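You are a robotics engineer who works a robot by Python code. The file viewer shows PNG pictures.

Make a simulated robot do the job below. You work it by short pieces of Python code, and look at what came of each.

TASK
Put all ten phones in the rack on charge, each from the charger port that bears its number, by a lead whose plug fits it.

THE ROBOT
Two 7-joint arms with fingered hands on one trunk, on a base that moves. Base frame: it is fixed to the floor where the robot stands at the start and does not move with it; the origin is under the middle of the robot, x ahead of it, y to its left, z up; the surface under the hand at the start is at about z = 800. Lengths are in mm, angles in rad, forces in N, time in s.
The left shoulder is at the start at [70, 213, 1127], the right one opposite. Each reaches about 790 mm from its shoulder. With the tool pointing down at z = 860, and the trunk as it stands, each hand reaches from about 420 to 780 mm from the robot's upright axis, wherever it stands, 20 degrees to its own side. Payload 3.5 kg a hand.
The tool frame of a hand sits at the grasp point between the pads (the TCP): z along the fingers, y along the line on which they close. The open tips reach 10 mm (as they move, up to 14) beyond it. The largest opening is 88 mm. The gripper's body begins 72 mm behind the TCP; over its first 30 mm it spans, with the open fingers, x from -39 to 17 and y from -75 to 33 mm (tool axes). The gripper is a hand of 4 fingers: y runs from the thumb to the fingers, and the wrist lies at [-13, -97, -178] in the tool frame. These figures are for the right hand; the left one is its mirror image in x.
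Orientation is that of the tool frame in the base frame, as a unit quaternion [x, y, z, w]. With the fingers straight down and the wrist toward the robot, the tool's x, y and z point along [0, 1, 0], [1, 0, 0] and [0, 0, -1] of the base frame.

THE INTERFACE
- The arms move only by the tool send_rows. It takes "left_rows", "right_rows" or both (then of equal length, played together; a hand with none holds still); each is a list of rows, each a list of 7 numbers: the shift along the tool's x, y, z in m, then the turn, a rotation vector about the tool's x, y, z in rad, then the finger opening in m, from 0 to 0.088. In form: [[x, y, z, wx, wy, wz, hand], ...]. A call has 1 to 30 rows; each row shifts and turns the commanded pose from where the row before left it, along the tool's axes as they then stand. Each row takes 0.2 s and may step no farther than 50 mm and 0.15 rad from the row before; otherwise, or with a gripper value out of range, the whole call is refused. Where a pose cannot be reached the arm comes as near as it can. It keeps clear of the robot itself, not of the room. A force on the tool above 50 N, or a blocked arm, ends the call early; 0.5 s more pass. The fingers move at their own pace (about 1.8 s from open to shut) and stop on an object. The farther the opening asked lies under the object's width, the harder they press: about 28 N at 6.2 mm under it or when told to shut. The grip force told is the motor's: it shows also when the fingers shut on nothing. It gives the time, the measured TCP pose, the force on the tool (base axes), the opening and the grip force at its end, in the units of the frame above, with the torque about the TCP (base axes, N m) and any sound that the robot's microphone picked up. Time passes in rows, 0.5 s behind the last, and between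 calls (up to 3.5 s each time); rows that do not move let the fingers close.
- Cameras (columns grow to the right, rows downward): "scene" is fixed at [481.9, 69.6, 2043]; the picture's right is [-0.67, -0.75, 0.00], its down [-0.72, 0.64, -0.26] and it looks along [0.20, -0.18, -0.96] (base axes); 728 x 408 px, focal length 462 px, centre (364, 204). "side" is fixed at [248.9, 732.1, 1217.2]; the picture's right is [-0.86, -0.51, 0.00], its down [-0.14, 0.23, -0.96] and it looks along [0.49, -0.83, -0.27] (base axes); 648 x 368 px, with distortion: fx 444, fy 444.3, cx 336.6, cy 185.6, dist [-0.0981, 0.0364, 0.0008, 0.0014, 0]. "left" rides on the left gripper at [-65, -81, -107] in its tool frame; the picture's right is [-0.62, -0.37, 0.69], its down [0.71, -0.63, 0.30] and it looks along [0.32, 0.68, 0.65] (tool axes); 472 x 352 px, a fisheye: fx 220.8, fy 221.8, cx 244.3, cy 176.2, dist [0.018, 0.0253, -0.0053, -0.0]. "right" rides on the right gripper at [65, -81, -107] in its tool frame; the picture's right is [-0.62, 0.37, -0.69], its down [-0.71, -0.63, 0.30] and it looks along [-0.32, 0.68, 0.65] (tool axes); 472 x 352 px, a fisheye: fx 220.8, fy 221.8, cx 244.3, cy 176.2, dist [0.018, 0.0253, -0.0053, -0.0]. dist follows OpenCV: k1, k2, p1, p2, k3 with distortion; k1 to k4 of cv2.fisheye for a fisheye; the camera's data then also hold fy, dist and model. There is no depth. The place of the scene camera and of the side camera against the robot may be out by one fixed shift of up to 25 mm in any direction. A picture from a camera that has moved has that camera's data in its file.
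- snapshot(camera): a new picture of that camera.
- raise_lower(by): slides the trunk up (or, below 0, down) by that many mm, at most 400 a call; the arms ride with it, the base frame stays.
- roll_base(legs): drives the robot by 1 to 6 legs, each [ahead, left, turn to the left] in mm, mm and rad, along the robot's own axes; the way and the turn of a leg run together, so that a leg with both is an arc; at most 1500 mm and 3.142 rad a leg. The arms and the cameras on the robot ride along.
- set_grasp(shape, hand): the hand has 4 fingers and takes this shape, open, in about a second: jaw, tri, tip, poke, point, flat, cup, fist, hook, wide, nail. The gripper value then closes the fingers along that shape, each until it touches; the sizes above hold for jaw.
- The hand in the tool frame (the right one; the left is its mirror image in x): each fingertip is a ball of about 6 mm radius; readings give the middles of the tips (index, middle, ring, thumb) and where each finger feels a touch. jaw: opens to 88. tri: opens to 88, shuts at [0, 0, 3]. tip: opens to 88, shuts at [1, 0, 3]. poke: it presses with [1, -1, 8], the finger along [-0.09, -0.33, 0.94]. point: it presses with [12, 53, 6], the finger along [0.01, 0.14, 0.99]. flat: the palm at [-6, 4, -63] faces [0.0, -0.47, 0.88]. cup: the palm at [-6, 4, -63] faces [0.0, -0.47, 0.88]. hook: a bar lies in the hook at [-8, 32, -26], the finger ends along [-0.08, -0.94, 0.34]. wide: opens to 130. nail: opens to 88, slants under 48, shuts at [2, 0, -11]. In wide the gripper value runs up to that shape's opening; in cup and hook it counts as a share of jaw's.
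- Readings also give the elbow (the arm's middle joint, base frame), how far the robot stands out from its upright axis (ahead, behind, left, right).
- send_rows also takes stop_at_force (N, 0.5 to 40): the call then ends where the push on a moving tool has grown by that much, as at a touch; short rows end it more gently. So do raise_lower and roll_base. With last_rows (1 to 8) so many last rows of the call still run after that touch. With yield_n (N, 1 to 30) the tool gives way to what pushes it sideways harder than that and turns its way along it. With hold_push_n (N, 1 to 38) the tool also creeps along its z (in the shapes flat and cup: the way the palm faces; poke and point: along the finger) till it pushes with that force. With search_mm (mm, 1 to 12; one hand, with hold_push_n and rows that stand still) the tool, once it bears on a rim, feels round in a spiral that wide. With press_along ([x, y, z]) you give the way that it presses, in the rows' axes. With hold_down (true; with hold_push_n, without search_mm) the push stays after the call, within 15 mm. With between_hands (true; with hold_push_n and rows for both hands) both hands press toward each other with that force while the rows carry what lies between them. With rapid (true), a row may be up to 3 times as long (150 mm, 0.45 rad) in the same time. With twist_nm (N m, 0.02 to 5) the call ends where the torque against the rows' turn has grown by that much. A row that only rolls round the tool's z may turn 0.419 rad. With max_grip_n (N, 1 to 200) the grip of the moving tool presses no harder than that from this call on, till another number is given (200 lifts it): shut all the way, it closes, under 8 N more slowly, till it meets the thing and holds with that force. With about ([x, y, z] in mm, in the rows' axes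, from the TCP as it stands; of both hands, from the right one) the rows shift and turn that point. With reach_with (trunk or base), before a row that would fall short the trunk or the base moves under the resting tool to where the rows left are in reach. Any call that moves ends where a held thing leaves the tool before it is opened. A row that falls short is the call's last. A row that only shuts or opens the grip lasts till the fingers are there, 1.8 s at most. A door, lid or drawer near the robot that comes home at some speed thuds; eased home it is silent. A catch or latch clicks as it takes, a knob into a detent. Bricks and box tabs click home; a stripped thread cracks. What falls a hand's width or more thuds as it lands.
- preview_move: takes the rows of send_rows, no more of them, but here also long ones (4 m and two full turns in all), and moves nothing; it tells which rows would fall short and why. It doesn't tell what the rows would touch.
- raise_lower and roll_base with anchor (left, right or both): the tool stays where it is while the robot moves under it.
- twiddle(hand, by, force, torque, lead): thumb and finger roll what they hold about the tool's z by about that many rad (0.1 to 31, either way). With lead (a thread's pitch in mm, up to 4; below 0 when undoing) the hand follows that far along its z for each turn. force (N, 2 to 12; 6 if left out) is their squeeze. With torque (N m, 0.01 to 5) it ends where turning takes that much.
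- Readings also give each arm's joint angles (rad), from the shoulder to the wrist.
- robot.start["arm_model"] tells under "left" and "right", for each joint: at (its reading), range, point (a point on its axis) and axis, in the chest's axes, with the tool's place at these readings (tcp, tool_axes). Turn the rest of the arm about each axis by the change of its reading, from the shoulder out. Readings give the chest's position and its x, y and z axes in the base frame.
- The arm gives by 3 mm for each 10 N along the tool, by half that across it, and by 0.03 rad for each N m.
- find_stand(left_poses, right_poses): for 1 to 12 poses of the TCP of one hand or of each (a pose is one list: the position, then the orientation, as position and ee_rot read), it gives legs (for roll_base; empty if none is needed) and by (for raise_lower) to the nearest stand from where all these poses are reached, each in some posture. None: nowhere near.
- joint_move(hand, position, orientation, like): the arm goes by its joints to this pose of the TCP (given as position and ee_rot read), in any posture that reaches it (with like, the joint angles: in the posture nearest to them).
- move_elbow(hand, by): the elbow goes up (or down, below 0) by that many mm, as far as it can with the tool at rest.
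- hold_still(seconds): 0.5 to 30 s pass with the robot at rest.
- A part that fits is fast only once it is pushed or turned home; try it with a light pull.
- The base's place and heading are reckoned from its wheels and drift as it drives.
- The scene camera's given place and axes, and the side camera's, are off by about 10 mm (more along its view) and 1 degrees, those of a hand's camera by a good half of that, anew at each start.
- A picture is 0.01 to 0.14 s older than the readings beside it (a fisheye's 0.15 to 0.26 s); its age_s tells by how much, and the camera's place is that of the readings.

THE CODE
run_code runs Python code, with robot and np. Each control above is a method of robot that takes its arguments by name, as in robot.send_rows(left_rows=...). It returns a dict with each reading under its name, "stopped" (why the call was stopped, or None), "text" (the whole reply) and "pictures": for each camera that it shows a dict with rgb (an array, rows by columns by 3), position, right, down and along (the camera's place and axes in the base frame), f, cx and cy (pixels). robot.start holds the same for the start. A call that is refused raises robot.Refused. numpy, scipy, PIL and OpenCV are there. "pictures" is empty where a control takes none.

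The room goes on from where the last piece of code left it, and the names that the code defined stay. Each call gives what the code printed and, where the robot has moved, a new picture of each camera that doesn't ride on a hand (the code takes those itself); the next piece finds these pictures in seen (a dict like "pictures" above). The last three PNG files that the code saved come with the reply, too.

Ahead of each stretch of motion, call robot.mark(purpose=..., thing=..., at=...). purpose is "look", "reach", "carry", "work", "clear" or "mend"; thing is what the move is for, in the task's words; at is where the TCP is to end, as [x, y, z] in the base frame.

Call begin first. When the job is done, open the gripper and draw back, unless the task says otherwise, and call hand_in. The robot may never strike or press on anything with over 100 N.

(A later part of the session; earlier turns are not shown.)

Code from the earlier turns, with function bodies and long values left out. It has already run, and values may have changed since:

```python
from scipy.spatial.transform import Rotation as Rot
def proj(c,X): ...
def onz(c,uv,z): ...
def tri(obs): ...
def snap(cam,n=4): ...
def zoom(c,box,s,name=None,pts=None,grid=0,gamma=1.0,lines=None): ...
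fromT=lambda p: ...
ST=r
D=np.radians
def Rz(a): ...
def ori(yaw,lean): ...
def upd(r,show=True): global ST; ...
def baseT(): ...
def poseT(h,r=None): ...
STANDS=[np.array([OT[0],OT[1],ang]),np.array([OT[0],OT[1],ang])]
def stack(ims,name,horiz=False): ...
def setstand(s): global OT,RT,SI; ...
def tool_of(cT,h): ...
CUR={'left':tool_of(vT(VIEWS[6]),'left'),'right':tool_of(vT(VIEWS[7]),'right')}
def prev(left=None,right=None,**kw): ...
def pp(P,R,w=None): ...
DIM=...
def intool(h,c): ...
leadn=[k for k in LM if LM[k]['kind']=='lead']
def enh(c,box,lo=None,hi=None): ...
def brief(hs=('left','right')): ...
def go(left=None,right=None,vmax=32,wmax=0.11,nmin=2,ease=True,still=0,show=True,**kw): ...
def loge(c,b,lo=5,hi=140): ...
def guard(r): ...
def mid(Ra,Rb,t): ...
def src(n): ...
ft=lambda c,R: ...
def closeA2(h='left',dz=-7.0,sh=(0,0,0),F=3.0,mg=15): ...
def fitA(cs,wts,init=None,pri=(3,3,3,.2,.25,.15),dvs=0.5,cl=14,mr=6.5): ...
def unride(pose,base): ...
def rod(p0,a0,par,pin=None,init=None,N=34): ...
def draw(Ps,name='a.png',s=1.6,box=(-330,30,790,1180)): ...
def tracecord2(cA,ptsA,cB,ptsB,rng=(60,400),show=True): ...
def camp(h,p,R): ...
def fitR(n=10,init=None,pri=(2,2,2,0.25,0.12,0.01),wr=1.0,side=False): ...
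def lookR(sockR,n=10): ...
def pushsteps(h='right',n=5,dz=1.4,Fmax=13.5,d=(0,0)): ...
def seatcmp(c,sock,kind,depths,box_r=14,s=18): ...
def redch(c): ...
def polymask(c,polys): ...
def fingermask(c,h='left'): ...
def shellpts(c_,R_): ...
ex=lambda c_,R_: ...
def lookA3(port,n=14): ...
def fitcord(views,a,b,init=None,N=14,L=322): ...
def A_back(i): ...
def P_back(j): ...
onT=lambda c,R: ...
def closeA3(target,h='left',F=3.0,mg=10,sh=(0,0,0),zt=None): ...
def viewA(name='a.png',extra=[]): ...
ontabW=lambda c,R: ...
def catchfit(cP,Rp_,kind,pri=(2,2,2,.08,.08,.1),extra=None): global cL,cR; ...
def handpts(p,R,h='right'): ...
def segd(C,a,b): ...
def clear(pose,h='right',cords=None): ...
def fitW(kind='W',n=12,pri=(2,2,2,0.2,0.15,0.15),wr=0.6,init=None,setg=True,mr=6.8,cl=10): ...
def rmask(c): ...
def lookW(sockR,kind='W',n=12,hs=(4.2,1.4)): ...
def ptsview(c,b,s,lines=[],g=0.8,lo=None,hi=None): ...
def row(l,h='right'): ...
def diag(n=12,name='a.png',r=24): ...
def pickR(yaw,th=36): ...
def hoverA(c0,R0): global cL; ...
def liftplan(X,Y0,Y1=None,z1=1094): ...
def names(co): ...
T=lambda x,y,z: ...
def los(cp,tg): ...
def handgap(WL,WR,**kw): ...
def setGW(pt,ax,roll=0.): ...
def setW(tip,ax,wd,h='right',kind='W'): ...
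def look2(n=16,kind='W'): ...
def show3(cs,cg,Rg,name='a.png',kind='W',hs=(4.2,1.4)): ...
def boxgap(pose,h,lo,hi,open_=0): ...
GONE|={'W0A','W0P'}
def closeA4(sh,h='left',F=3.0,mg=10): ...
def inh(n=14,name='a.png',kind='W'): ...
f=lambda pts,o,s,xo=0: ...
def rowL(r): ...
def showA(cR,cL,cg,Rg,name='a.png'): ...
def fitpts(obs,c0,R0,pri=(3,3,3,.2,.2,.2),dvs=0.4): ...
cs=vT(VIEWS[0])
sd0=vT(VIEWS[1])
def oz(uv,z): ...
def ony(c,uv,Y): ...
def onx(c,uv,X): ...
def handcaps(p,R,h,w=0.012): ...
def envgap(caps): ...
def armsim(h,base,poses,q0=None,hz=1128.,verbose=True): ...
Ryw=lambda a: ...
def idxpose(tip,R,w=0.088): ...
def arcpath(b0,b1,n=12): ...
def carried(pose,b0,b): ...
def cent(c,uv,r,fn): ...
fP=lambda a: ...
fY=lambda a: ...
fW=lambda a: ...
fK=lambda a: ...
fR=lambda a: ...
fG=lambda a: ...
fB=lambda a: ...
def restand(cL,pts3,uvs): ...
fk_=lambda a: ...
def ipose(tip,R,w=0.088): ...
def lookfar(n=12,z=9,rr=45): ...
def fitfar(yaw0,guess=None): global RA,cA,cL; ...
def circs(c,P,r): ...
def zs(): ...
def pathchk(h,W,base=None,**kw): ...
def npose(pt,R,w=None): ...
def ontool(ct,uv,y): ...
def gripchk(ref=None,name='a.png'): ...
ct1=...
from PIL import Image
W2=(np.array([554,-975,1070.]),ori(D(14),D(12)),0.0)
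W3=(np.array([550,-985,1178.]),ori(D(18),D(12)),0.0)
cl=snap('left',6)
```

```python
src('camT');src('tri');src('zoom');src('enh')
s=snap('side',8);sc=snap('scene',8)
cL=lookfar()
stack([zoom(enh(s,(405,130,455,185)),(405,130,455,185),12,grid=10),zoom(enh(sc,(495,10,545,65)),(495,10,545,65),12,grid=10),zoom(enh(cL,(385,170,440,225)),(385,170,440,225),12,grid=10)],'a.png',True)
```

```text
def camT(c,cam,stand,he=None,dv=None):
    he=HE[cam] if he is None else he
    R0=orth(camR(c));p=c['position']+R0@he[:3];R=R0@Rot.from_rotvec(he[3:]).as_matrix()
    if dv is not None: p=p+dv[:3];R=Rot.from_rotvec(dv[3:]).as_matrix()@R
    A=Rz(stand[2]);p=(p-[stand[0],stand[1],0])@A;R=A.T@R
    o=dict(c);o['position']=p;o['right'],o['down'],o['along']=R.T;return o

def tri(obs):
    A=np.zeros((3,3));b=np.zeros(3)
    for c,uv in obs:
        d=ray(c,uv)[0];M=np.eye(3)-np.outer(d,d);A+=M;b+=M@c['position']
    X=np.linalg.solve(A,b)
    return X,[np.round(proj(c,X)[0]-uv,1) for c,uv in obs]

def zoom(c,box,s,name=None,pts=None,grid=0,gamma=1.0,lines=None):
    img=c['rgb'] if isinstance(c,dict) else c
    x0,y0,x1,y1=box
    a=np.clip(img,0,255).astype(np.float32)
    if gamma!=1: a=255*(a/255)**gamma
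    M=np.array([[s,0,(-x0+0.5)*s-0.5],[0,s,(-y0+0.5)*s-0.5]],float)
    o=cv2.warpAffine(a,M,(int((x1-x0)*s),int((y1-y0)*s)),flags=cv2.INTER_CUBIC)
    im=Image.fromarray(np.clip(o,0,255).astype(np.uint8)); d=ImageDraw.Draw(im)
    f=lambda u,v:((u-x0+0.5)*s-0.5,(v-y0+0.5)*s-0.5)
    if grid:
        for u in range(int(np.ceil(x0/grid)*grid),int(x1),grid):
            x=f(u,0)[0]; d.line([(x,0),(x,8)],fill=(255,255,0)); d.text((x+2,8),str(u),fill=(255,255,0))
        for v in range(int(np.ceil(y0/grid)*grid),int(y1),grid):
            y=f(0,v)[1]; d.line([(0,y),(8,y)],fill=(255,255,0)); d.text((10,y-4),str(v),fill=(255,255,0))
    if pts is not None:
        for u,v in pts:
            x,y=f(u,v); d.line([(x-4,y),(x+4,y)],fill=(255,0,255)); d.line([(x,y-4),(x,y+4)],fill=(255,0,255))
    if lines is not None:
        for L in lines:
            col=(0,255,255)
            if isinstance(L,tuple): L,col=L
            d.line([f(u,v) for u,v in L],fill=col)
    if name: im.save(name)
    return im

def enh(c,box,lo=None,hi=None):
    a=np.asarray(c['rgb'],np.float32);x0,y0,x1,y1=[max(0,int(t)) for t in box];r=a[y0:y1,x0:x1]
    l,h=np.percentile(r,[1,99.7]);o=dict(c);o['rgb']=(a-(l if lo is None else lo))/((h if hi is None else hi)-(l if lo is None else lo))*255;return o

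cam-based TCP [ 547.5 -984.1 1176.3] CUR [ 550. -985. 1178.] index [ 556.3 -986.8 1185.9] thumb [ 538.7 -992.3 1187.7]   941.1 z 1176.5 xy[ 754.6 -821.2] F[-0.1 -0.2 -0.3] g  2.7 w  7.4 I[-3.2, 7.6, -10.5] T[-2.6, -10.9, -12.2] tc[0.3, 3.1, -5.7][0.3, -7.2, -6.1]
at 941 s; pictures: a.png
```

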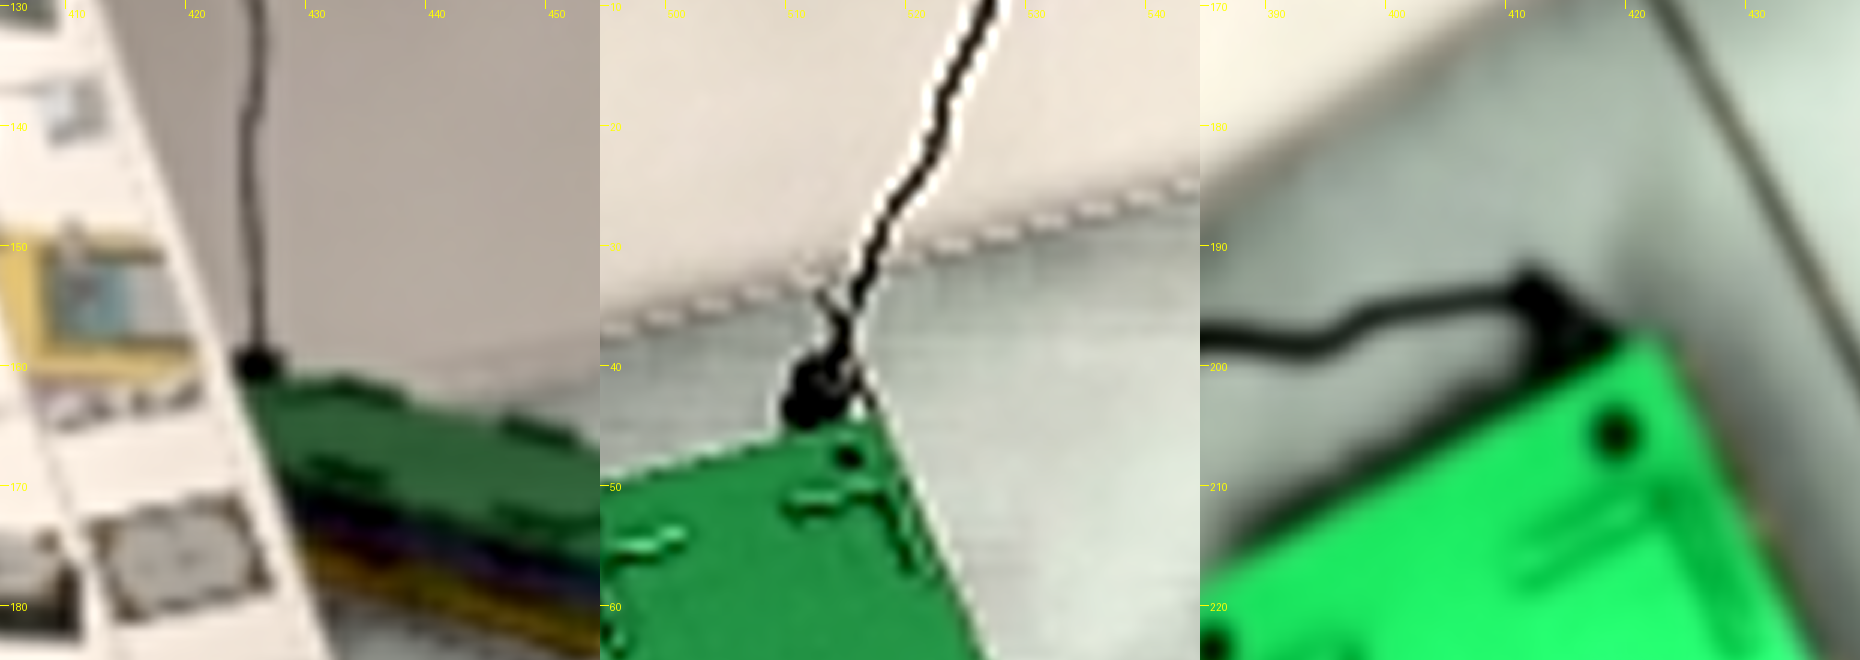

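```python
csn=dict(cs,rgb=sc['rgb']);sdn=dict(sd0,rgb=s['rgb'])
print(tri([(csn,(512,42)),(sdn,(426,160)),(cL,(414,197))]))
print('relief end',tri([(csn,(512,33.5)),(cL,(412,192.5))]))
print('frame corner',tri([(csn,(516.5,44)),(cL,(422.5,197))]), onz(csn,(516.5,44),837),onz(cL,(422.5,197),837))
print('hole',tri([(csn,(514.5,47.5)),(cL,(419,206))]))
print('cord kink',tri([(csn,(521.5,22)),(sdn,(425.5,140)),(cL,(394,198.5))]))
print(cL['position'],csn['position'],sdn['position'])
p,R=tool_of(cL,'left');print('plug P',p+R@np.array([0.3,-2,-6]))
print(DIM)
stack([zoom(enh(s,(405,40,455,185)),(395,40,465,185),6,grid=10),zoom(enh(cL,(200,140,440,240)),(200,140,440,240),6,grid=10)],'a.png',True)
zoom(loge(cL) if False else enh(cL,(400,185,430,210),lo=0,hi=70),(398,182,432,214),24,name='b.png',grid=5)
zoom(enh(sc,(500,25,525,52),lo=0,hi=90),(498,24,528,54),24,name='c.png',grid=5)
```

```text
(array([  563.64, -1028.84,   840.49]), [array([1.3, 0.2]), array([0.2, 0.4]), array([-2.5, -0.6])])
relief end (array([  574.87, -1030.31,   856.38]), [array([2.1, 2.3]), array([-4.4, -2.8])])
frame corner (array([  557.17, -1043.27,   830.8 ]), [array([0.9, 0.8]), array([-1.7, -1. ])]) [[  557.23 -1038.19   837.  ]] [[  553.12 -1045.85   837.  ]]
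hole (array([  545.66, -1030.72,   834.52]), [array([0.8, 0.8]), array([-1.6, -1. ])])
cord kink (array([  564.33, -1019.78,   924.95]), [array([-1.4,  3. ]), array([-0. , -1.5]), array([ 1. , -3.5])])
[  493.47 -1091.29  1267.1 ] [-107.65 -335.06 2050.7 ] [-599.21  157.93 1212.94]
plug P [ 545.87 -985.66 1182.22]
{'A': ((7.2, 15.1, 19.2), (4.5, 12, 8.5)), 'W': ((6.5, 11.7, 19.3), (2.6, 8.3, 7)), 'K': ((7, 10.3, 19.3), (2, 6.9, 6)), 'R': ((7.9, 7.9, 20), (3, 3, 8))}
at 941 s; pictures: a.png, b.png, c.png
```

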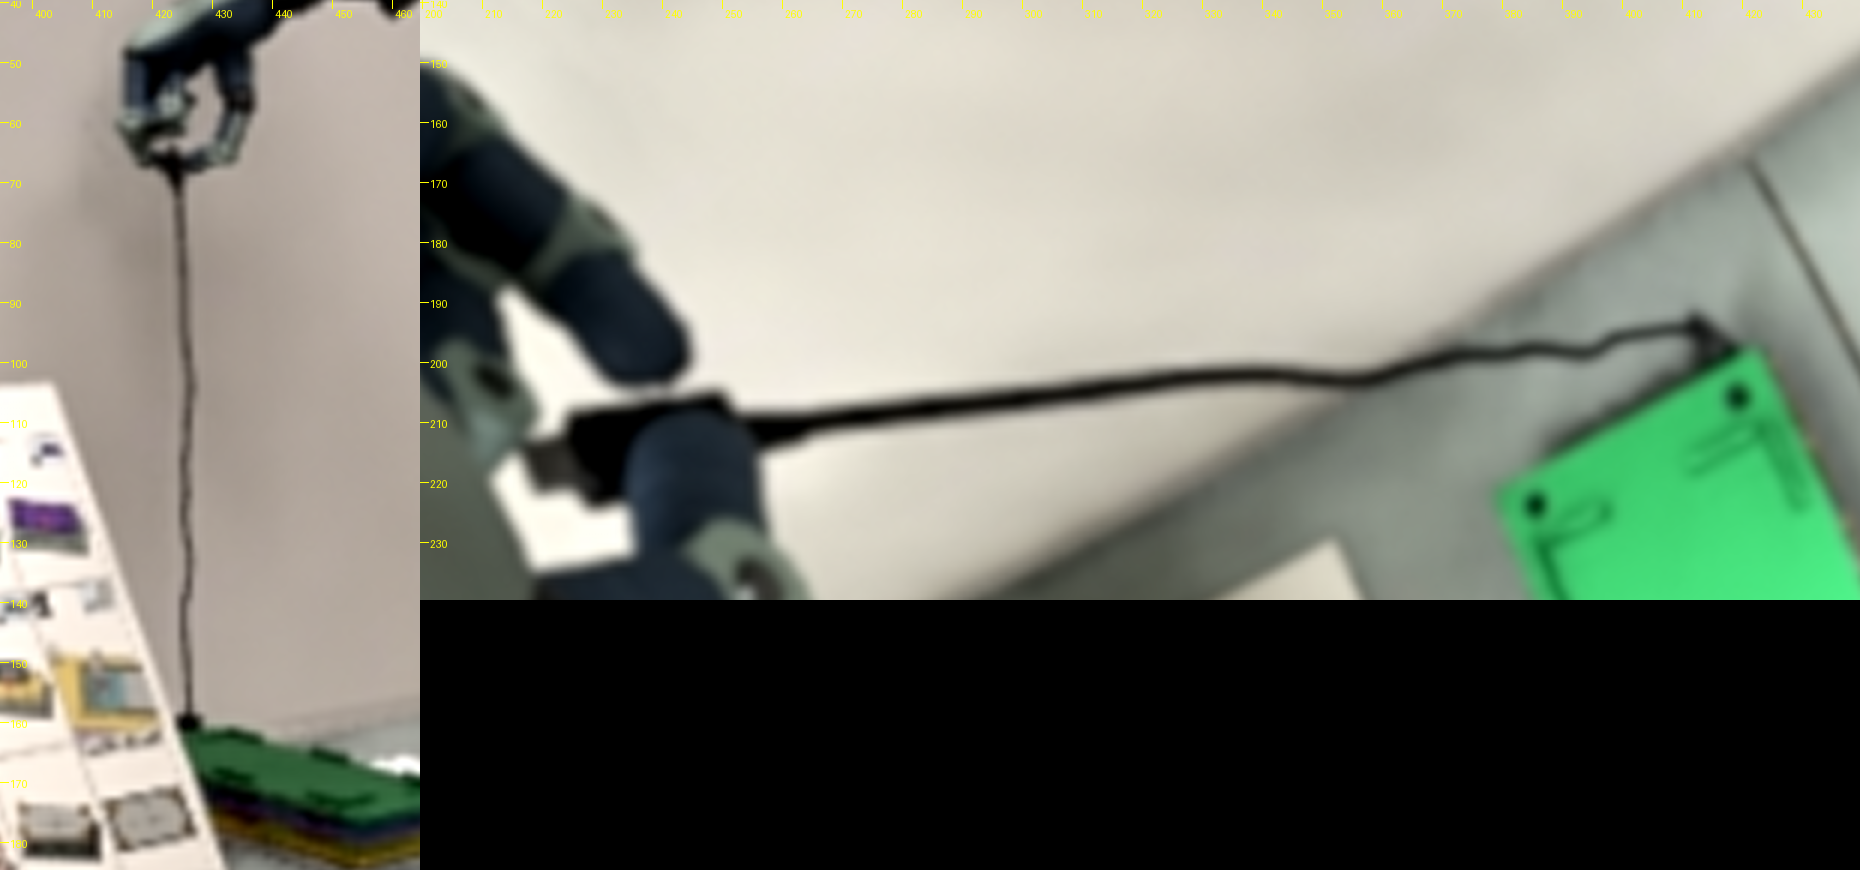

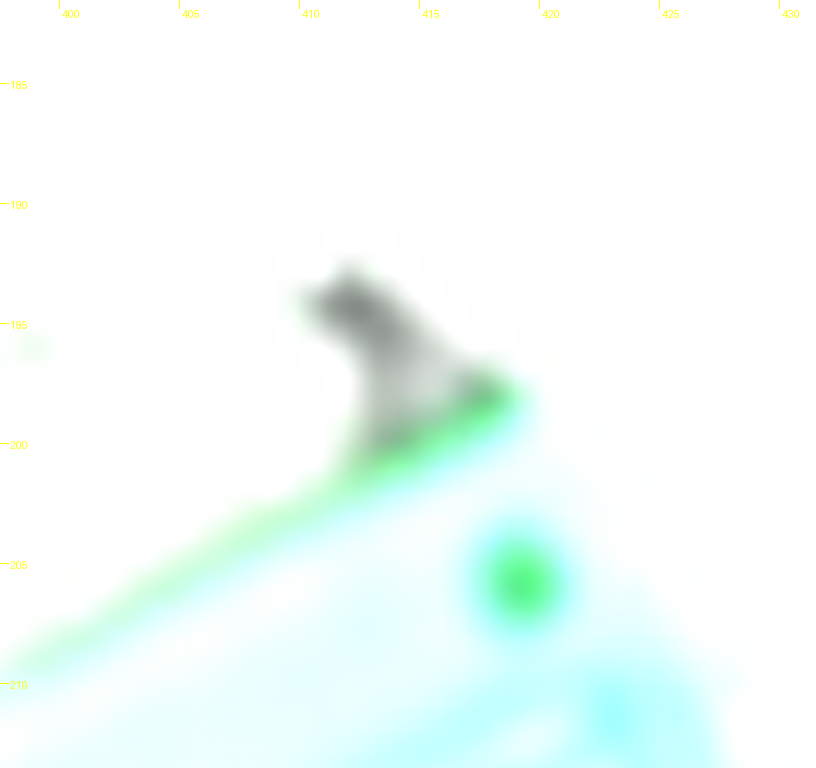

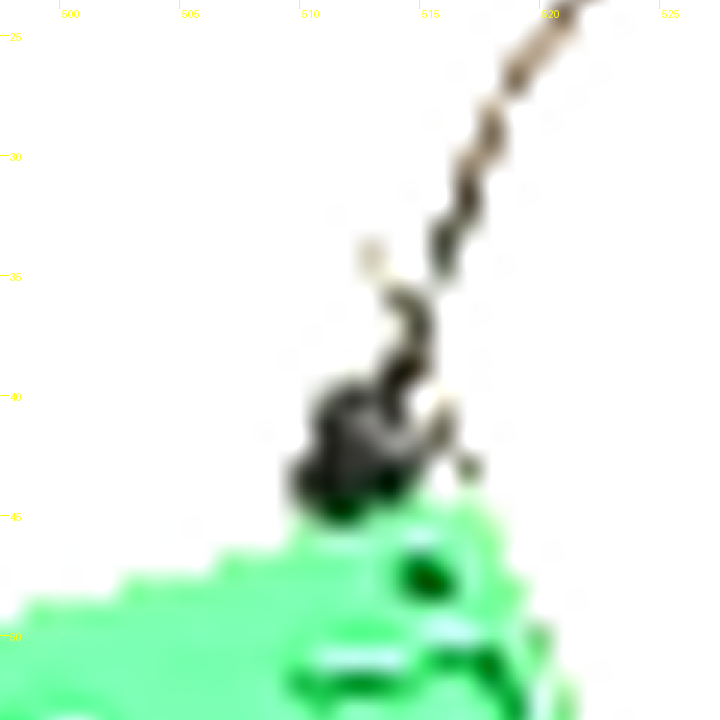

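```python
ct=intool('left',snap('left',12))
print(proj(ct,np.array([[0.3,3.1,-5.7],[0.3,-7.2,-6.1]])))
def boxlines(c,cen,R,dims):
    h=np.array(dims)/2;V=np.array([[x,y,z] for x in(-1,1) for y in(-1,1) for z in(-1,1)])*h@R.T+cen
    E=[(i,j) for i in range(8) for j in range(i+1,8) if bin(i^j).count('1')==1];uv=proj(c,V);return [[tuple(uv[i]),tuple(uv[j])] for i,j in E]
ims=[];b=(212,195,272,232)
for ang,cx,cz in[(27,1.5,-8),(22,2.5,-8),(30,0.5,-7)]:
    R=Rot.from_rotvec([0,-D(ang),0]).as_matrix();cen=np.array([cx,-2.05,cz])
    L=boxlines(ct,cen,R,(5.5,10.3,19.3))+boxlines(ct,cen-R[:,2]*12.65,R,(2,6.9,6))+[[tuple(proj(ct,cen)[0]),tuple(proj(ct,cen+R[:,2]*25)[0])]]
    ims.append(zoom(enh(ct,b),b,10,lines=L,pts=proj(ct,np.array([[0.3,3.1,-5.7],[0.3,-7.2,-6.1]]))))
    print(ang,'contact in plug frame',R.T@(np.array([0.3,-2.05,-5.9])-cen))
stack(ims,'a.png',True)
b0=baseT()
for st_,B in[((330,-985),(-288,-370,0)),((330,-1010),(-288,-360,0)),((310,-1015),(-288,-350,0))]:
    print(st_,B,[carried((np.array([*st_,1262.]),np.eye(3)),b0,b)[0][:2].round().tolist() for b in arcpath(b0,np.array(B,float),7)])
print([b.round(1).tolist() for b in arcpath(b0,np.array((-288,-350,0.)),7)])
for uv in[(737/2,428/2),(711/2,335/2),(782/2,419/2)]: print(onz(csn,uv,808))
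```

```text
[[240.92 207.01]
 [246.25 218.53]]
27 contact in plug frame [-0.12  0.    2.42]
22 contact in plug frame [-1.25  0.    2.77]
30 contact in plug frame [0.38 0.   1.05]
(330, -985) (-288, -370, 0) [[330.0, -985.0], [372.0, -815.0], [383.0, -640.0], [361.0, -466.0], [308.0, -299.0], [226.0, -144.0], [116.0, -7.0]]
(330, -1010) (-288, -360, 0) [[330.0, -1010.0], [378.0, -838.0], [393.0, -660.0], [376.0, -482.0], [326.0, -310.0], [246.0, -151.0], [139.0, -8.0]]
(310, -1015) (-288, -350, 0) [[310.0, -1015.0], [360.0, -845.0], [377.0, -668.0], [363.0, -492.0], [316.0, -321.0], [239.0, -161.0], [134.0, -18.0]]
[[-177.3, -789.3, -1.1], [-160.6, -711.7, -0.9], [-158.4, -632.4, -0.7], [-170.7, -554.0, -0.6], [-197.0, -479.2, -0.4], [-236.6, -410.4, -0.2], [-288.0, -350.0, 0.0]]
[[ 178.31 -458.81  808.  ]]
[[ 319.53 -461.87  808.  ]]
[[ 173.39 -522.74  808.  ]]
at 941 s; pictures: a.png
```

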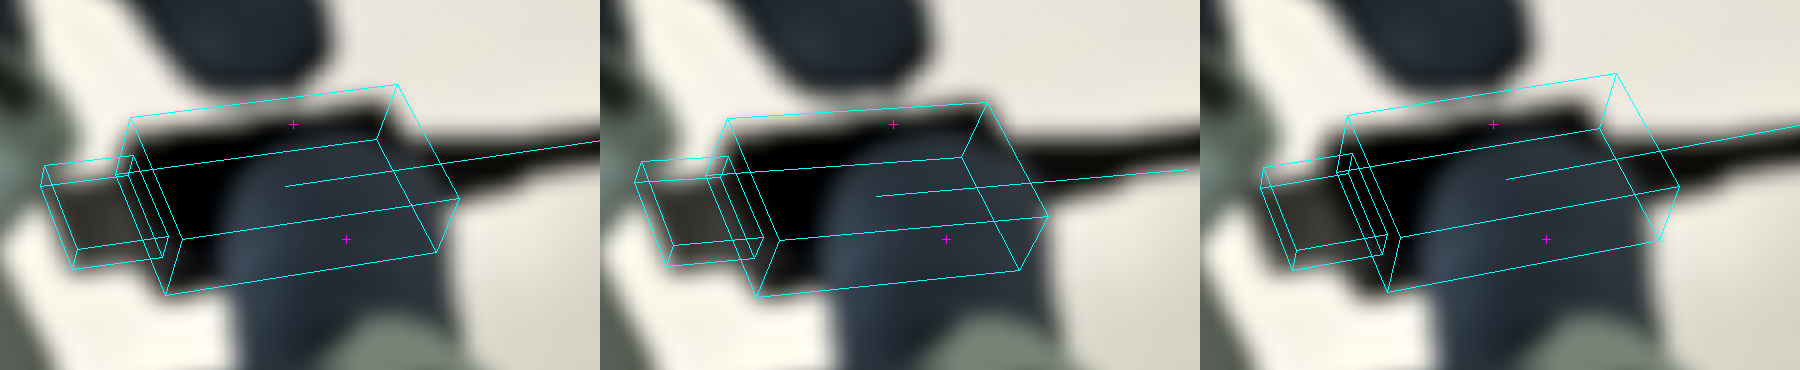

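```python
CUR['left']=tool_of(cL,'left')
W4_=(np.array([549,-990,1236.]),ori(D(16),D(12)),0.0)
W5_=(np.array([470,-995,1258.]),ori(D(2),D(12)),0.0)
W6_=(np.array([255,-985,1258.]),ori(D(-42),D(12)),0.0)
pathchk('left',[W4_,W5_,W6_],vmax=24)
armsim('left',baseT(),[W4_[:2],W5_[:2],W6_[:2]])
prev(left=[W4_,W5_,W6_],vmax=24)
B9=np.array([-288,-345,0.])
print([carried(W6_[:2],b0,b)[0][:2].round().tolist() for b in arcpath(b0,B9,9)])
Rt9=pp([205,-480,930],ori(D(45),0),0.021);Rt9f=(*carried(Rt9[:2],B9,b0),0.021);print(Rt9f[0],CUR['right'][0])
print([carried(Rt9f[:2],b0,b)[0].round().tolist() for b in arcpath(b0,B9,9)])
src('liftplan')
```

```text
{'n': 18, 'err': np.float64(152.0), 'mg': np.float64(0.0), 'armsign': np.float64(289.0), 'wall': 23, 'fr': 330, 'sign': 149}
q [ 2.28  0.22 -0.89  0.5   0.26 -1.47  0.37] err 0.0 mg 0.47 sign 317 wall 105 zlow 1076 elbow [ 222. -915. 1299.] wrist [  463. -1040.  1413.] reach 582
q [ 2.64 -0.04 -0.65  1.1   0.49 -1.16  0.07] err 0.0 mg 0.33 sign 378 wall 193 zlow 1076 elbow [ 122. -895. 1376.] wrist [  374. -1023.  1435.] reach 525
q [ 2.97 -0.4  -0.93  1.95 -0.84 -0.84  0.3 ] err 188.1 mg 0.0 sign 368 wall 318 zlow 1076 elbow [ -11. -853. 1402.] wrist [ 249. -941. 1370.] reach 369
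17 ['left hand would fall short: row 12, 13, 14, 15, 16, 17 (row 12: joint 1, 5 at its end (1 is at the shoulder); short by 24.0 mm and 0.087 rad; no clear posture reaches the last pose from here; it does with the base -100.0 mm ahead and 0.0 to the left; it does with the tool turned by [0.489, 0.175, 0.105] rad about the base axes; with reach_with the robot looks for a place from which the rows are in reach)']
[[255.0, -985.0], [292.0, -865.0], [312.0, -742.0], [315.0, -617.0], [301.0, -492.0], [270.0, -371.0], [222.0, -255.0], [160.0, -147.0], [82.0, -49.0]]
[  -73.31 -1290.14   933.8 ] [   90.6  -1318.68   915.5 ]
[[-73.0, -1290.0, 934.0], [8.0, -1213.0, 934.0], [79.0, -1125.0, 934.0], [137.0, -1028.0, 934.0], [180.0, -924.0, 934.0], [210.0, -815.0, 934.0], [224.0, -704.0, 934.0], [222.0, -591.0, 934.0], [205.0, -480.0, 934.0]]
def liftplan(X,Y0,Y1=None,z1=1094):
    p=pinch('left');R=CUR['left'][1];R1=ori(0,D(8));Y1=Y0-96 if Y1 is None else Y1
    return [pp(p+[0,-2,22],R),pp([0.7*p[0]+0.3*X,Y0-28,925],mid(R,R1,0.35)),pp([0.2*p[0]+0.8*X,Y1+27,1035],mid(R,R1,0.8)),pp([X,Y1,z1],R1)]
at 941 s; pictures: scene, side
```

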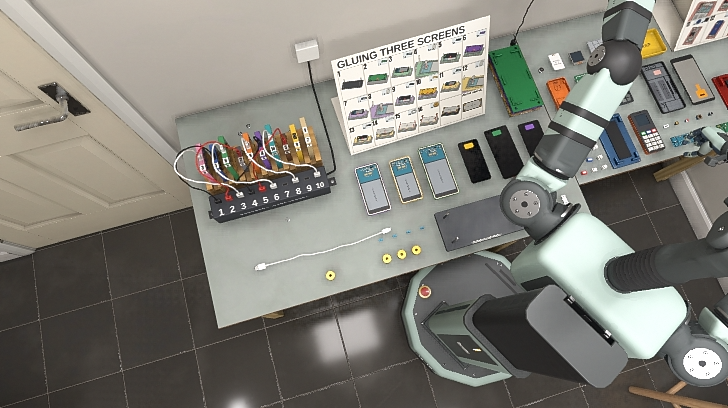

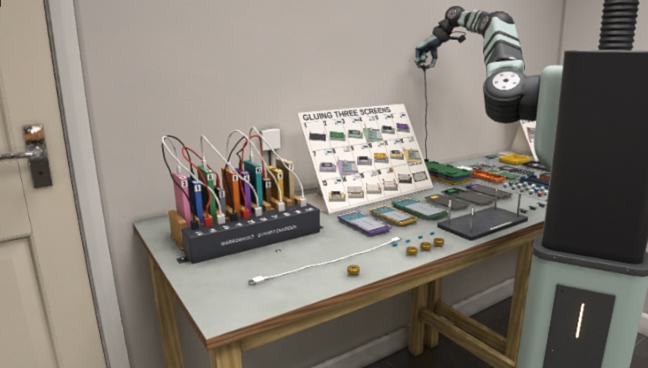

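```python
print({k:ST[k] for k in ST if 'trunk' in k or 'chest' in k})
p0,R0=CUR['left']
for up,zz in[(80,1256),(120,1256),(160,1256)]:
  for yw in(-45,-30,-15):
    P=[(p0+[0,0,0],R0)]
    e=(np.array([262,-985,zz-up*1.]),ori(D(yw),D(12)))
    PS=[(p0+(e[0]-p0)*t,mid(R0,e[1],t)) for t in np.linspace(0,1,9)]
    o,q=armsim('left',baseT(),PS,verbose=False);print(up,yw,'err',o[:,0].max().round(1),'mg',o[:,1].min().round(2),q.round(2))
for yw in(-45,-30,-15):
    print(yw);prev(left=[(np.array([262,-985,1176.]),ori(D(yw),D(12)),0.0)],vmax=24)
```

```text
{'trunk travel left (down, up)': [-692.0, 148.0], 'chest position': [210.4, -305.3, 1128.1], 'chest axes': [[-0.0274, -0.9996, -0.0039], [0.9996, -0.0274, -0.001], [0.0009, -0.004, 1.0]]}
80 -45 err 83.9 mg 0.0 [ 2.97  0.72  0.86  2.14  1.47 -0.41 -0.33]
80 -30 err 84.5 mg 0.0 [ 2.97  0.54  0.74  2.09  1.47 -0.48 -0.11]
80 -15 err 70.3 mg 0.0 [ 2.97  0.36  0.62  2.01  1.47 -0.58  0.06]
120 -45 err 65.3 mg 0.0 [ 2.97  0.77  0.85  2.26  1.47 -0.33 -0.21]
120 -30 err 58.2 mg 0.0 [ 2.97  0.59  0.75  2.21  1.47 -0.4   0.02]
120 -15 err 46.0 mg 0.0 [ 2.97  0.41  0.65  2.13  1.47 -0.5   0.21]
160 -45 err 50.2 mg 0.0 [ 2.97  0.8   0.82  2.37  1.47 -0.23 -0.1 ]
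160 -30 err 39.8 mg 0.0 [ 2.97  0.6   0.71  2.32  1.42 -0.31  0.16]
160 -15 err 25.3 mg 0.0 [ 2.97  0.38  0.57  2.24  1.33 -0.44  0.37]
-45
14 ["left hand would fall short: row 9, 10, 11, 12, 13, 14 (row 9: the arm would meet the robot's body; short by 10.0 mm and 0.035 rad; the last pose is in reach with the trunk moved by 100.0 mm; with reach_with the robot looks for a place from which the rows are in reach)"]
-30
14 ["left hand would fall short: row 9, 10, 11, 12, 13, 14 (row 9: the arm would meet the robot's body; short by 6.0 mm and 0.017 rad; the last pose is in reach with the trunk moved by 100.0 mm; with reach_with the robot looks for a place from which the rows are in reach)"]
-15
14 ['left hand would fall short: row 10, 11, 12, 13, 14 (row 10: joint 1, 5 at its end (1 is at the shoulder); short by 12.0 mm and 0.017 rad; the last pose is in reach with the trunk moved by 100.0 mm; with reach_with the robot looks for a place from which the rows are in reach)']
at 941 s; pictures: scene, side
```

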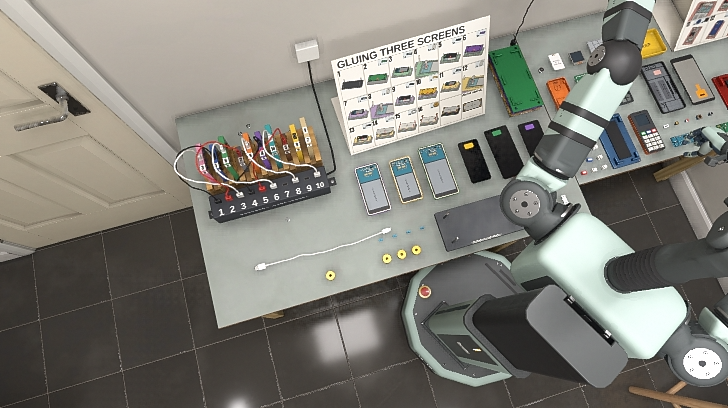

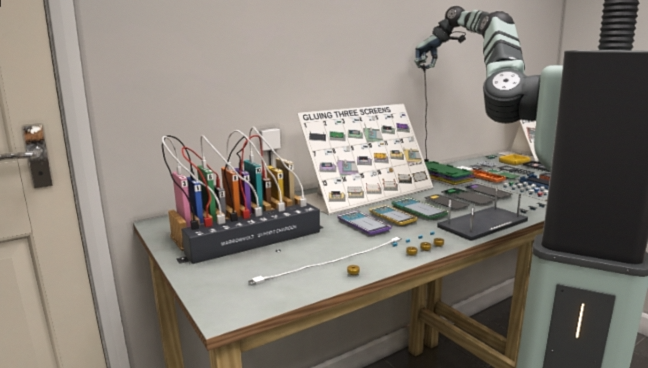

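```python
for uv in[(630,389),(684,383),(727,403)]: print(onz(csn,uv,0).round(),onz(csn,uv,250).round())
for r_ in[(473,300),(473,340),(490,340)]:
  H=np.r_[b0[:2],0]+Rz(b0[2])@np.array([*r_,0.]);H[2]=1176
  for yw in(-45,-25):
    print(r_,H.round(),yw);prev(left=[(H,ori(D(yw),D(12)),0.0)],vmax=24)
    PS=[(p0+(H-p0)*t,mid(R0,ori(D(yw),D(12)),t)) for t in np.linspace(0,1,9)]
    o,q=armsim('left',baseT(),PS,verbose=False);print('   err',o[:,0].max().round(1),'mg',o[:,1].min().round(2),q.round(2))
print({k:ST[k] for k in ST if 'stands' in k or 'elbow' in k})
```

```text
[[ -665. -1381.     0.]] [[ -597. -1253.   250.]]
[[ -709. -1612.     0.]] [[ -636. -1457.   250.]]
[[ -832. -1751.     0.]] [[ -743. -1579.   250.]]
(473, 300) [  305. -1075.  1176.] -45
13 ['every row is in reach']
   err 0.0 mg 0.01 [ 2.95  0.42  0.53  1.79  1.16 -0.41 -0.4 ]
(473, 300) [  305. -1075.  1176.] -25
13 ['every row is in reach']
   err 0.0 mg 0.03 [ 2.93  0.14  0.33  1.71  1.08 -0.6  -0.08]
(473, 340) [  340. -1057.  1176.] -45
12 ['every row is in reach']
   err 2.3 mg 0.0 [ 2.97  0.5   0.48  1.76  1.17 -0.38 -0.51]
(473, 340) [  340. -1057.  1176.] -25
11 ['every row is in reach']
   err 0.0 mg 0.03 [ 2.94  0.2   0.26  1.7   1.06 -0.56 -0.16]
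(490, 340) [  348. -1072.  1176.] -45
12 ['every row is in reach']
   err 0.0 mg 0.04 [ 2.93  0.47  0.45  1.69  1.13 -0.39 -0.52]
(490, 340) [  348. -1072.  1176.] -25
11 ['every row is in reach']
   err 0.0 mg 0.08 [ 2.89  0.18  0.24  1.62  1.05 -0.57 -0.18]
{'left_elbow': [485.5, -611.3, 1301.6], 'right_elbow': [-10.9, -631.3, 1258.3], 'stands out': [652.0, 265.0, 602.0, 271.0]}
at 941 s; pictures: scene, side
```

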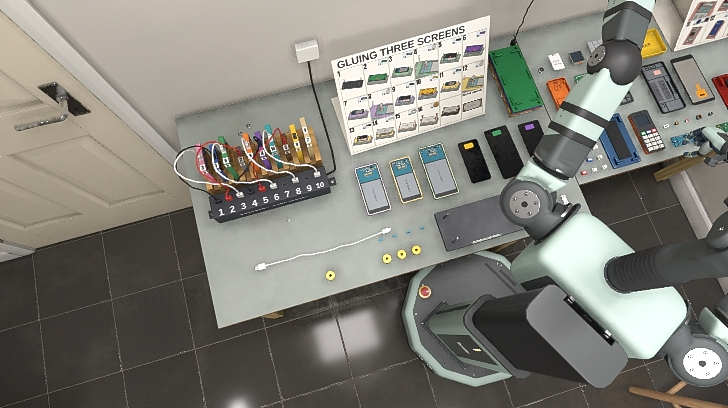

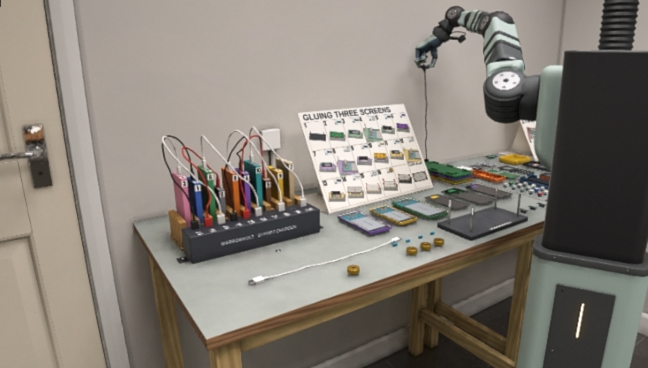

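```python
robot.mark(purpose='carry',thing='black lead for phone 9',at=fromT(CUR['left'][0]+[0,0,80]).tolist())
z0={h:poseT(h)[0][2] for h in CUR}
r=robot.raise_lower(by=80);upd(r,False)
for h in CUR: CUR[h]=(CUR[h][0]+[0,0,poseT(h)[0][2]-z0[h]],CUR[h][1])
brief()
ct2=gripchk(ct)
print(CUR['left'][0],CUR['right'][0],ST['chest position'])
```

```text
t 942.9 stopped: None []
  left T [ 549.  -984.8 1254.8] F [-0.5 -0.4 -0.2] w 7.4 g 3.0 q [ 2.28  0.19 -0.61  0.7   0.87 -1.2  -0.04]  [[0.7, 4.1, -6.3], -, -, [0.9, -7.3, -6.8]]
  right T [   90.2 -1321.7   994.8] F [ 0.1 -0.3  0.6] w 21.5 g 0.0 q [ 2.12  0.03  0.38  1.35 -0.15 -0.34 -0.49] 
offsets [ 3.9 -3.5  4.2] [3.5 3.6 5.4] g 3.0 w 7.4
[ 547.49 -984.13 1254.6 ] [   90.6  -1318.68   994.7 ] [209.5, -307.0, 1209.3]
at 945 s; pictures: scene, side, a.png
```

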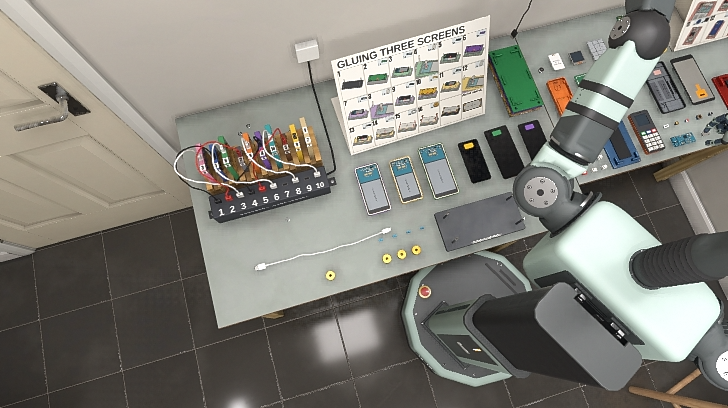

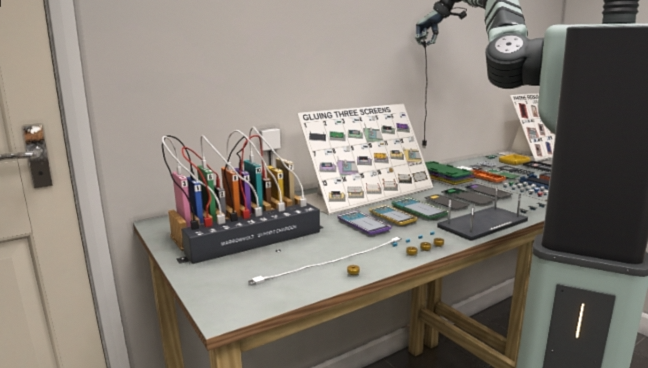

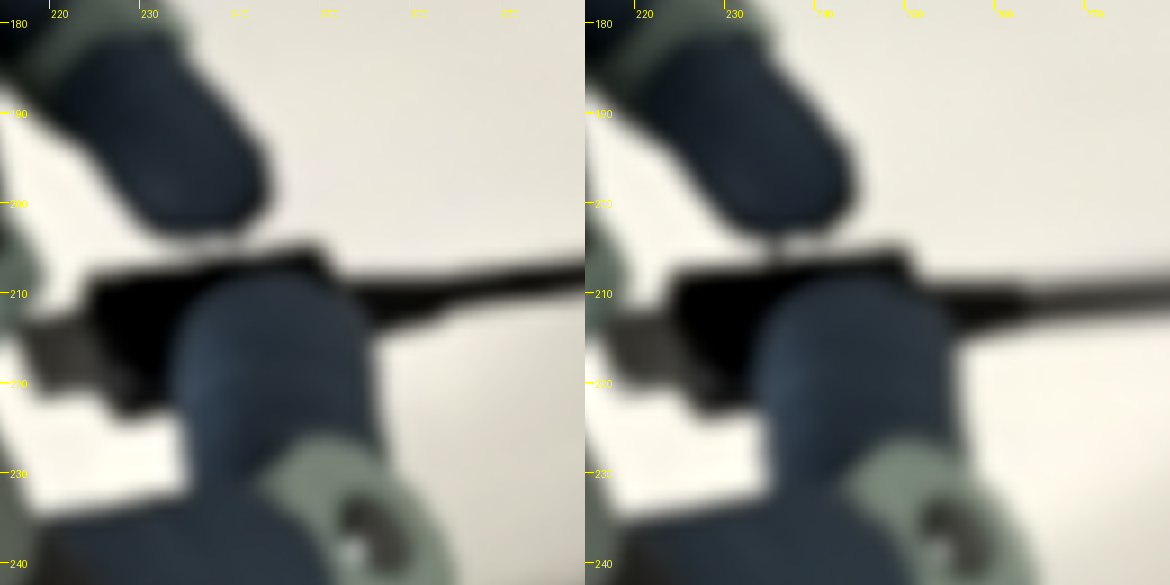

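```python
b0=baseT();BL=np.array([-300,-390,0.])
H=np.r_[b0[:2],0]+Rz(b0[2])@np.array([485,340,0.]);H[2]=1252
WL=(H,ori(D(-48),D(12)),0.0)
RtL=pp([150,-690,1030],ori(D(25),0),0.021);WR=(*carried(RtL[:2],BL,b0),0.021);print(H,WR[0])
prev(left=[WL],right=[WR],vmax=24)
def legpath(bs,n=7):
    out=[]
    for a,b in zip(bs[:-1],bs[1:]): out+=arcpath(np.array(a,float),np.array(b,float),n)
    return out
for S1 in[(-330,-740,-0.62),(-340,-720,-0.55),(-345,-690,-0.5)]:
    P=legpath([b0,S1,BL],6)
    print(S1,'\n L',[carried(WL[:2],b0,b)[0][:2].round().tolist() for b in P],'\n R',[carried(WR[:2],b0,b)[0][:2].round().tolist() for b in P],'\n B',[b[:2].round().tolist() for b in P])
```

```text
[  345.73 -1067.35  1252.  ] [ -239.98 -1326.88  1033.8 ]
16 ['every row is in reach']
(-330, -740, -0.62) 
 L [[346.0, -1067.0], [342.0, -1000.0], [331.0, -934.0], [314.0, -869.0], [291.0, -806.0], [262.0, -745.0], [262.0, -745.0], [282.0, -604.0], [284.0, -462.0], [268.0, -321.0], [235.0, -183.0], [185.0, -50.0]] 
 R [[-240.0, -1327.0], [-217.0, -1315.0], [-194.0, -1300.0], [-174.0, -1284.0], [-155.0, -1266.0], [-137.0, -1246.0], [-137.0, -1246.0], [-53.0, -1151.0], [19.0, -1046.0], [78.0, -933.0], [122.0, -814.0], [151.0, -690.0]] 
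 B [[-177.0, -789.0], [-206.0, -774.0], [-235.0, -761.0], [-266.0, -751.0], [-298.0, -744.0], [-330.0, -740.0], [-330.0, -740.0], [-307.0, -673.0], [-292.0, -603.0], [-286.0, -532.0], [-288.0, -460.0], [-300.0, -390.0]]
(-340, -720, -0.55) 
 L [[346.0, -1067.0], [344.0, -987.0], [334.0, -908.0], [314.0, -830.0], [287.0, -755.0], [251.0, -684.0], [251.0, -684.0], [266.0, -556.0], [267.0, -427.0], [253.0, -298.0], [226.0, -172.0], [185.0, -50.0]] 
 R [[-240.0, -1327.0], [-210.0, -1310.0], [-181.0, -1289.0], [-156.0, -1266.0], [-133.0, -1240.0], [-112.0, -1211.0], [-112.0, -1211.0], [-37.0, -1120.0], [27.0, -1021.0], [80.0, -915.0], [122.0, -804.0], [151.0, -690.0]] 
 B [[-177.0, -789.0], [-206.0, -768.0], [-238.0, -751.0], [-271.0, -737.0], [-305.0, -727.0], [-340.0, -720.0], [-340.0, -720.0], [-318.0, -657.0], [-302.0, -591.0], [-294.0, -524.0], [-293.0, -457.0], [-300.0, -390.0]]
(-345, -690, -0.5) 
 L [[346.0, -1067.0], [347.0, -975.0], [337.0, -883.0], [316.0, -793.0], [285.0, -707.0], [244.0, -624.0], [244.0, -624.0], [255.0, -508.0], [255.0, -392.0], [243.0, -276.0], [220.0, -161.0], [185.0, -50.0]] 
 R [[-240.0, -1327.0], [-203.0, -1303.0], [-170.0, -1275.0], [-140.0, -1243.0], [-115.0, -1207.0], [-93.0, -1169.0], [-93.0, -1169.0], [-26.0, -1084.0], [33.0, -993.0], [82.0, -896.0], [122.0, -794.0], [151.0, -690.0]] 
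 B [[-177.0, -789.0], [-206.0, -762.0], [-237.0, -738.0], [-271.0, -717.0], [-307.0, -701.0], [-345.0, -690.0], [-345.0, -690.0], [-324.0, -632.0], [-309.0, -573.0], [-300.0, -512.0], [-297.0, -451.0], [-300.0, -390.0]]
at 945 s; pictures: scene, side
```

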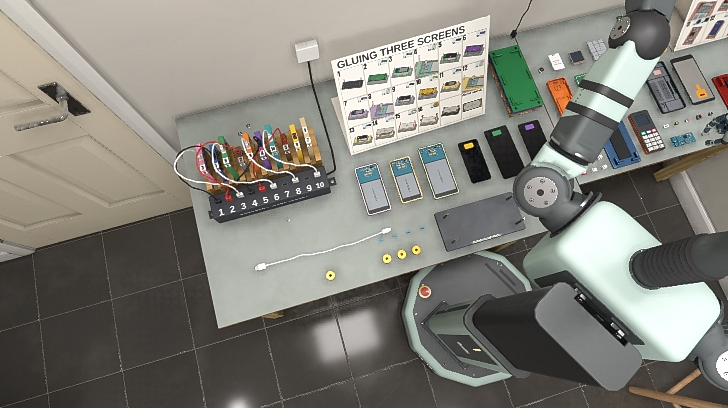

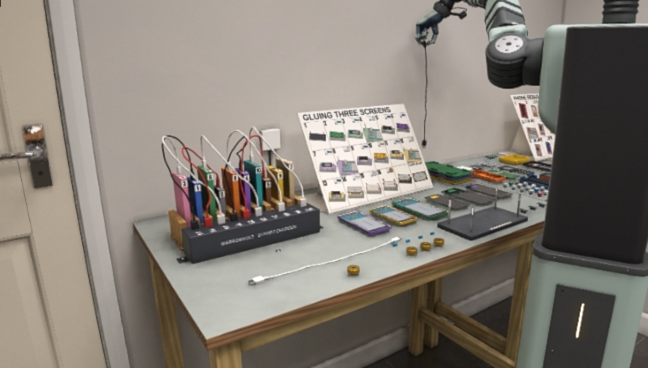

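```python
robot.mark(purpose='carry',thing='black lead for phone 9',at=fromT(WL[0]).tolist())
guard(go(left=[WL],right=[WR],vmax=24))
ct3=gripchk(ct2)
S1=np.array((-370,-660,-0.45));P=legpath([b0,S1,BL],6)
print([carried(WL[:2],b0,b)[0][:2].round().tolist() for b in P]);print({k:ST[k] for k in ST if 'stands' in k or 'elbow' in k})
```

```text
t 949.4 stopped: None []
  left T [  345.2 -1069.2  1253.4] F [-0.3 -0.4 -0.3] w 7.3 g 2.9 q [ 2.97  0.49  0.43  1.74  1.1  -0.39 -0.55]  [[0.9, 4.3, -6.3], -, -, [0.8, -7.0, -6.8]]
  right T [ -241.3 -1329.9  1032.9] F [0.1 0.2 0.3] w 21.5 g 0.0 q [ 2.8   0.52 -0.29  2.15 -0.17 -0.11 -0.93] 
offsets [ 4.1 -3.3  4.2] [3.3 3.2 5.3] g 2.9 w 7.3
[[346.0, -1067.0], [346.0, -962.0], [333.0, -857.0], [306.0, -755.0], [267.0, -657.0], [215.0, -565.0], [215.0, -565.0], [227.0, -462.0], [231.0, -358.0], [225.0, -254.0], [209.0, -151.0], [185.0, -50.0]]
{'left_elbow': [545.9, -449.7, 1468.0], 'right_elbow': [-160.3, -471.2, 1440.7], 'stands out': [535.0, 265.0, 416.0, 433.0]}
at 951 s; pictures: scene, side, a.png
```

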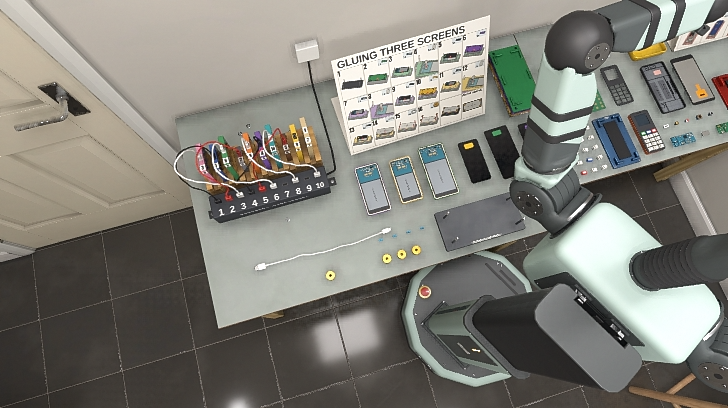

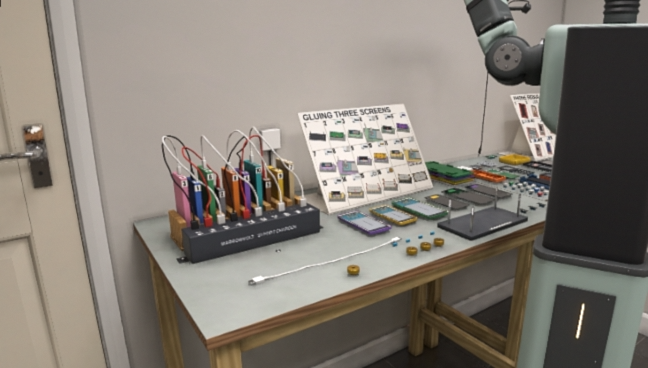

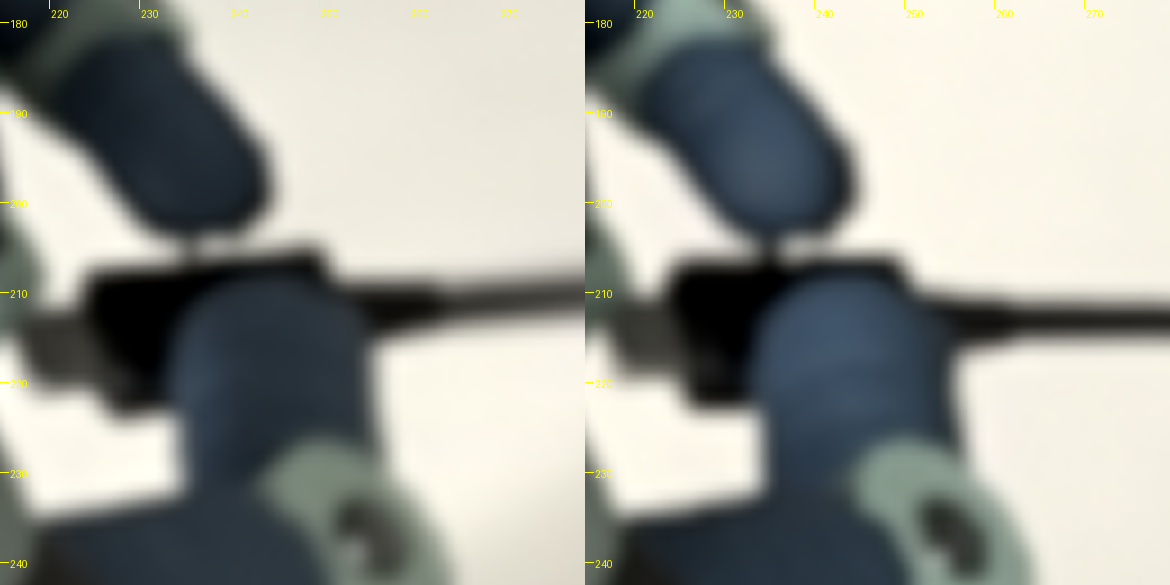

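```python
def drivelegs(targets,**kw):
    b=baseT();legs=[]
    for t in targets:
        d=Rz(-b[2])@np.array([t[0]-b[0],t[1]-b[1],0]);phi=t[2]-b[2];leg=Rz(-phi/2)@d/np.sinc(phi/2/np.pi);legs.append([float(leg[0]),float(leg[1]),float(phi)]);b=np.array(t,float)
    off={h:CUR[h][0][2]-poseT(h)[0][2] for h in CUR}
    r=robot.roll_base(legs=legs,**kw);upd(r,False)
    STANDS.append(STANDS[SI].copy());setstand(len(STANDS)-1)
    for h in CUR:
        p,R=poseT(h);CUR[h]=(p+[0,0,np.clip(off[h],-2,2)*0.7],R)
    print('drive: stopped',r['stopped'],'baseT',baseT(),[l for l in r['text'].split('\n') if 'heard' in l]);return r
robot.mark(purpose='carry',thing='black lead for phone 9',at=fromT([185,-50,1252]).tolist())
drivelegs([S1,BL]);brief()
ct4=gripchk(ct3)
print(leadn,GONE)
```

```text
drive: stopped None baseT [-302.32 -394.98    0.02] []
t 955.7 stopped: None []
  left T [ 178.8  -40.2 1251.8] F [-0.2 -0.9 -0.7] w 7.3 g 3.2 q [ 2.97  0.5   0.43  1.75  1.1  -0.39 -0.55]  [[0.9, 4.1, -6.6], -, -, [1.0, -6.8, -6.1]]
  right T [ 159.6 -684.3 1033.3] F [-0.5 -0.1  0. ] w 21.5 g 0.1 q [ 2.8   0.52 -0.29  2.15 -0.17 -0.1  -0.94] 
offsets [ 4.1 -3.5  3.9] [3.5 3.4 6. ] g 3.2 w 7.3
['W0A', 'W0P', 'W1A', 'W1P', 'W2A', 'W2P', 'W3A', 'W3P', 'W4A', 'W4P', 'K1A', 'K1P', 'R1A', 'R1P', 'K0A', 'K0P'] {'W4A', 'R0P', 'W0P', 'top3', 'W2A', 'R1A', 'top6', 'W3A', 'top5', 'W1A', 'top2', 'K1P', 'W0A', 'K0P', 'R0A', 'W1P', 'R1P', 'K0A', 'top0', 'W3P', 'top4', 'W2P', 'top7', 'K1A'}
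at 957 s; pictures: scene, side, a.png
```

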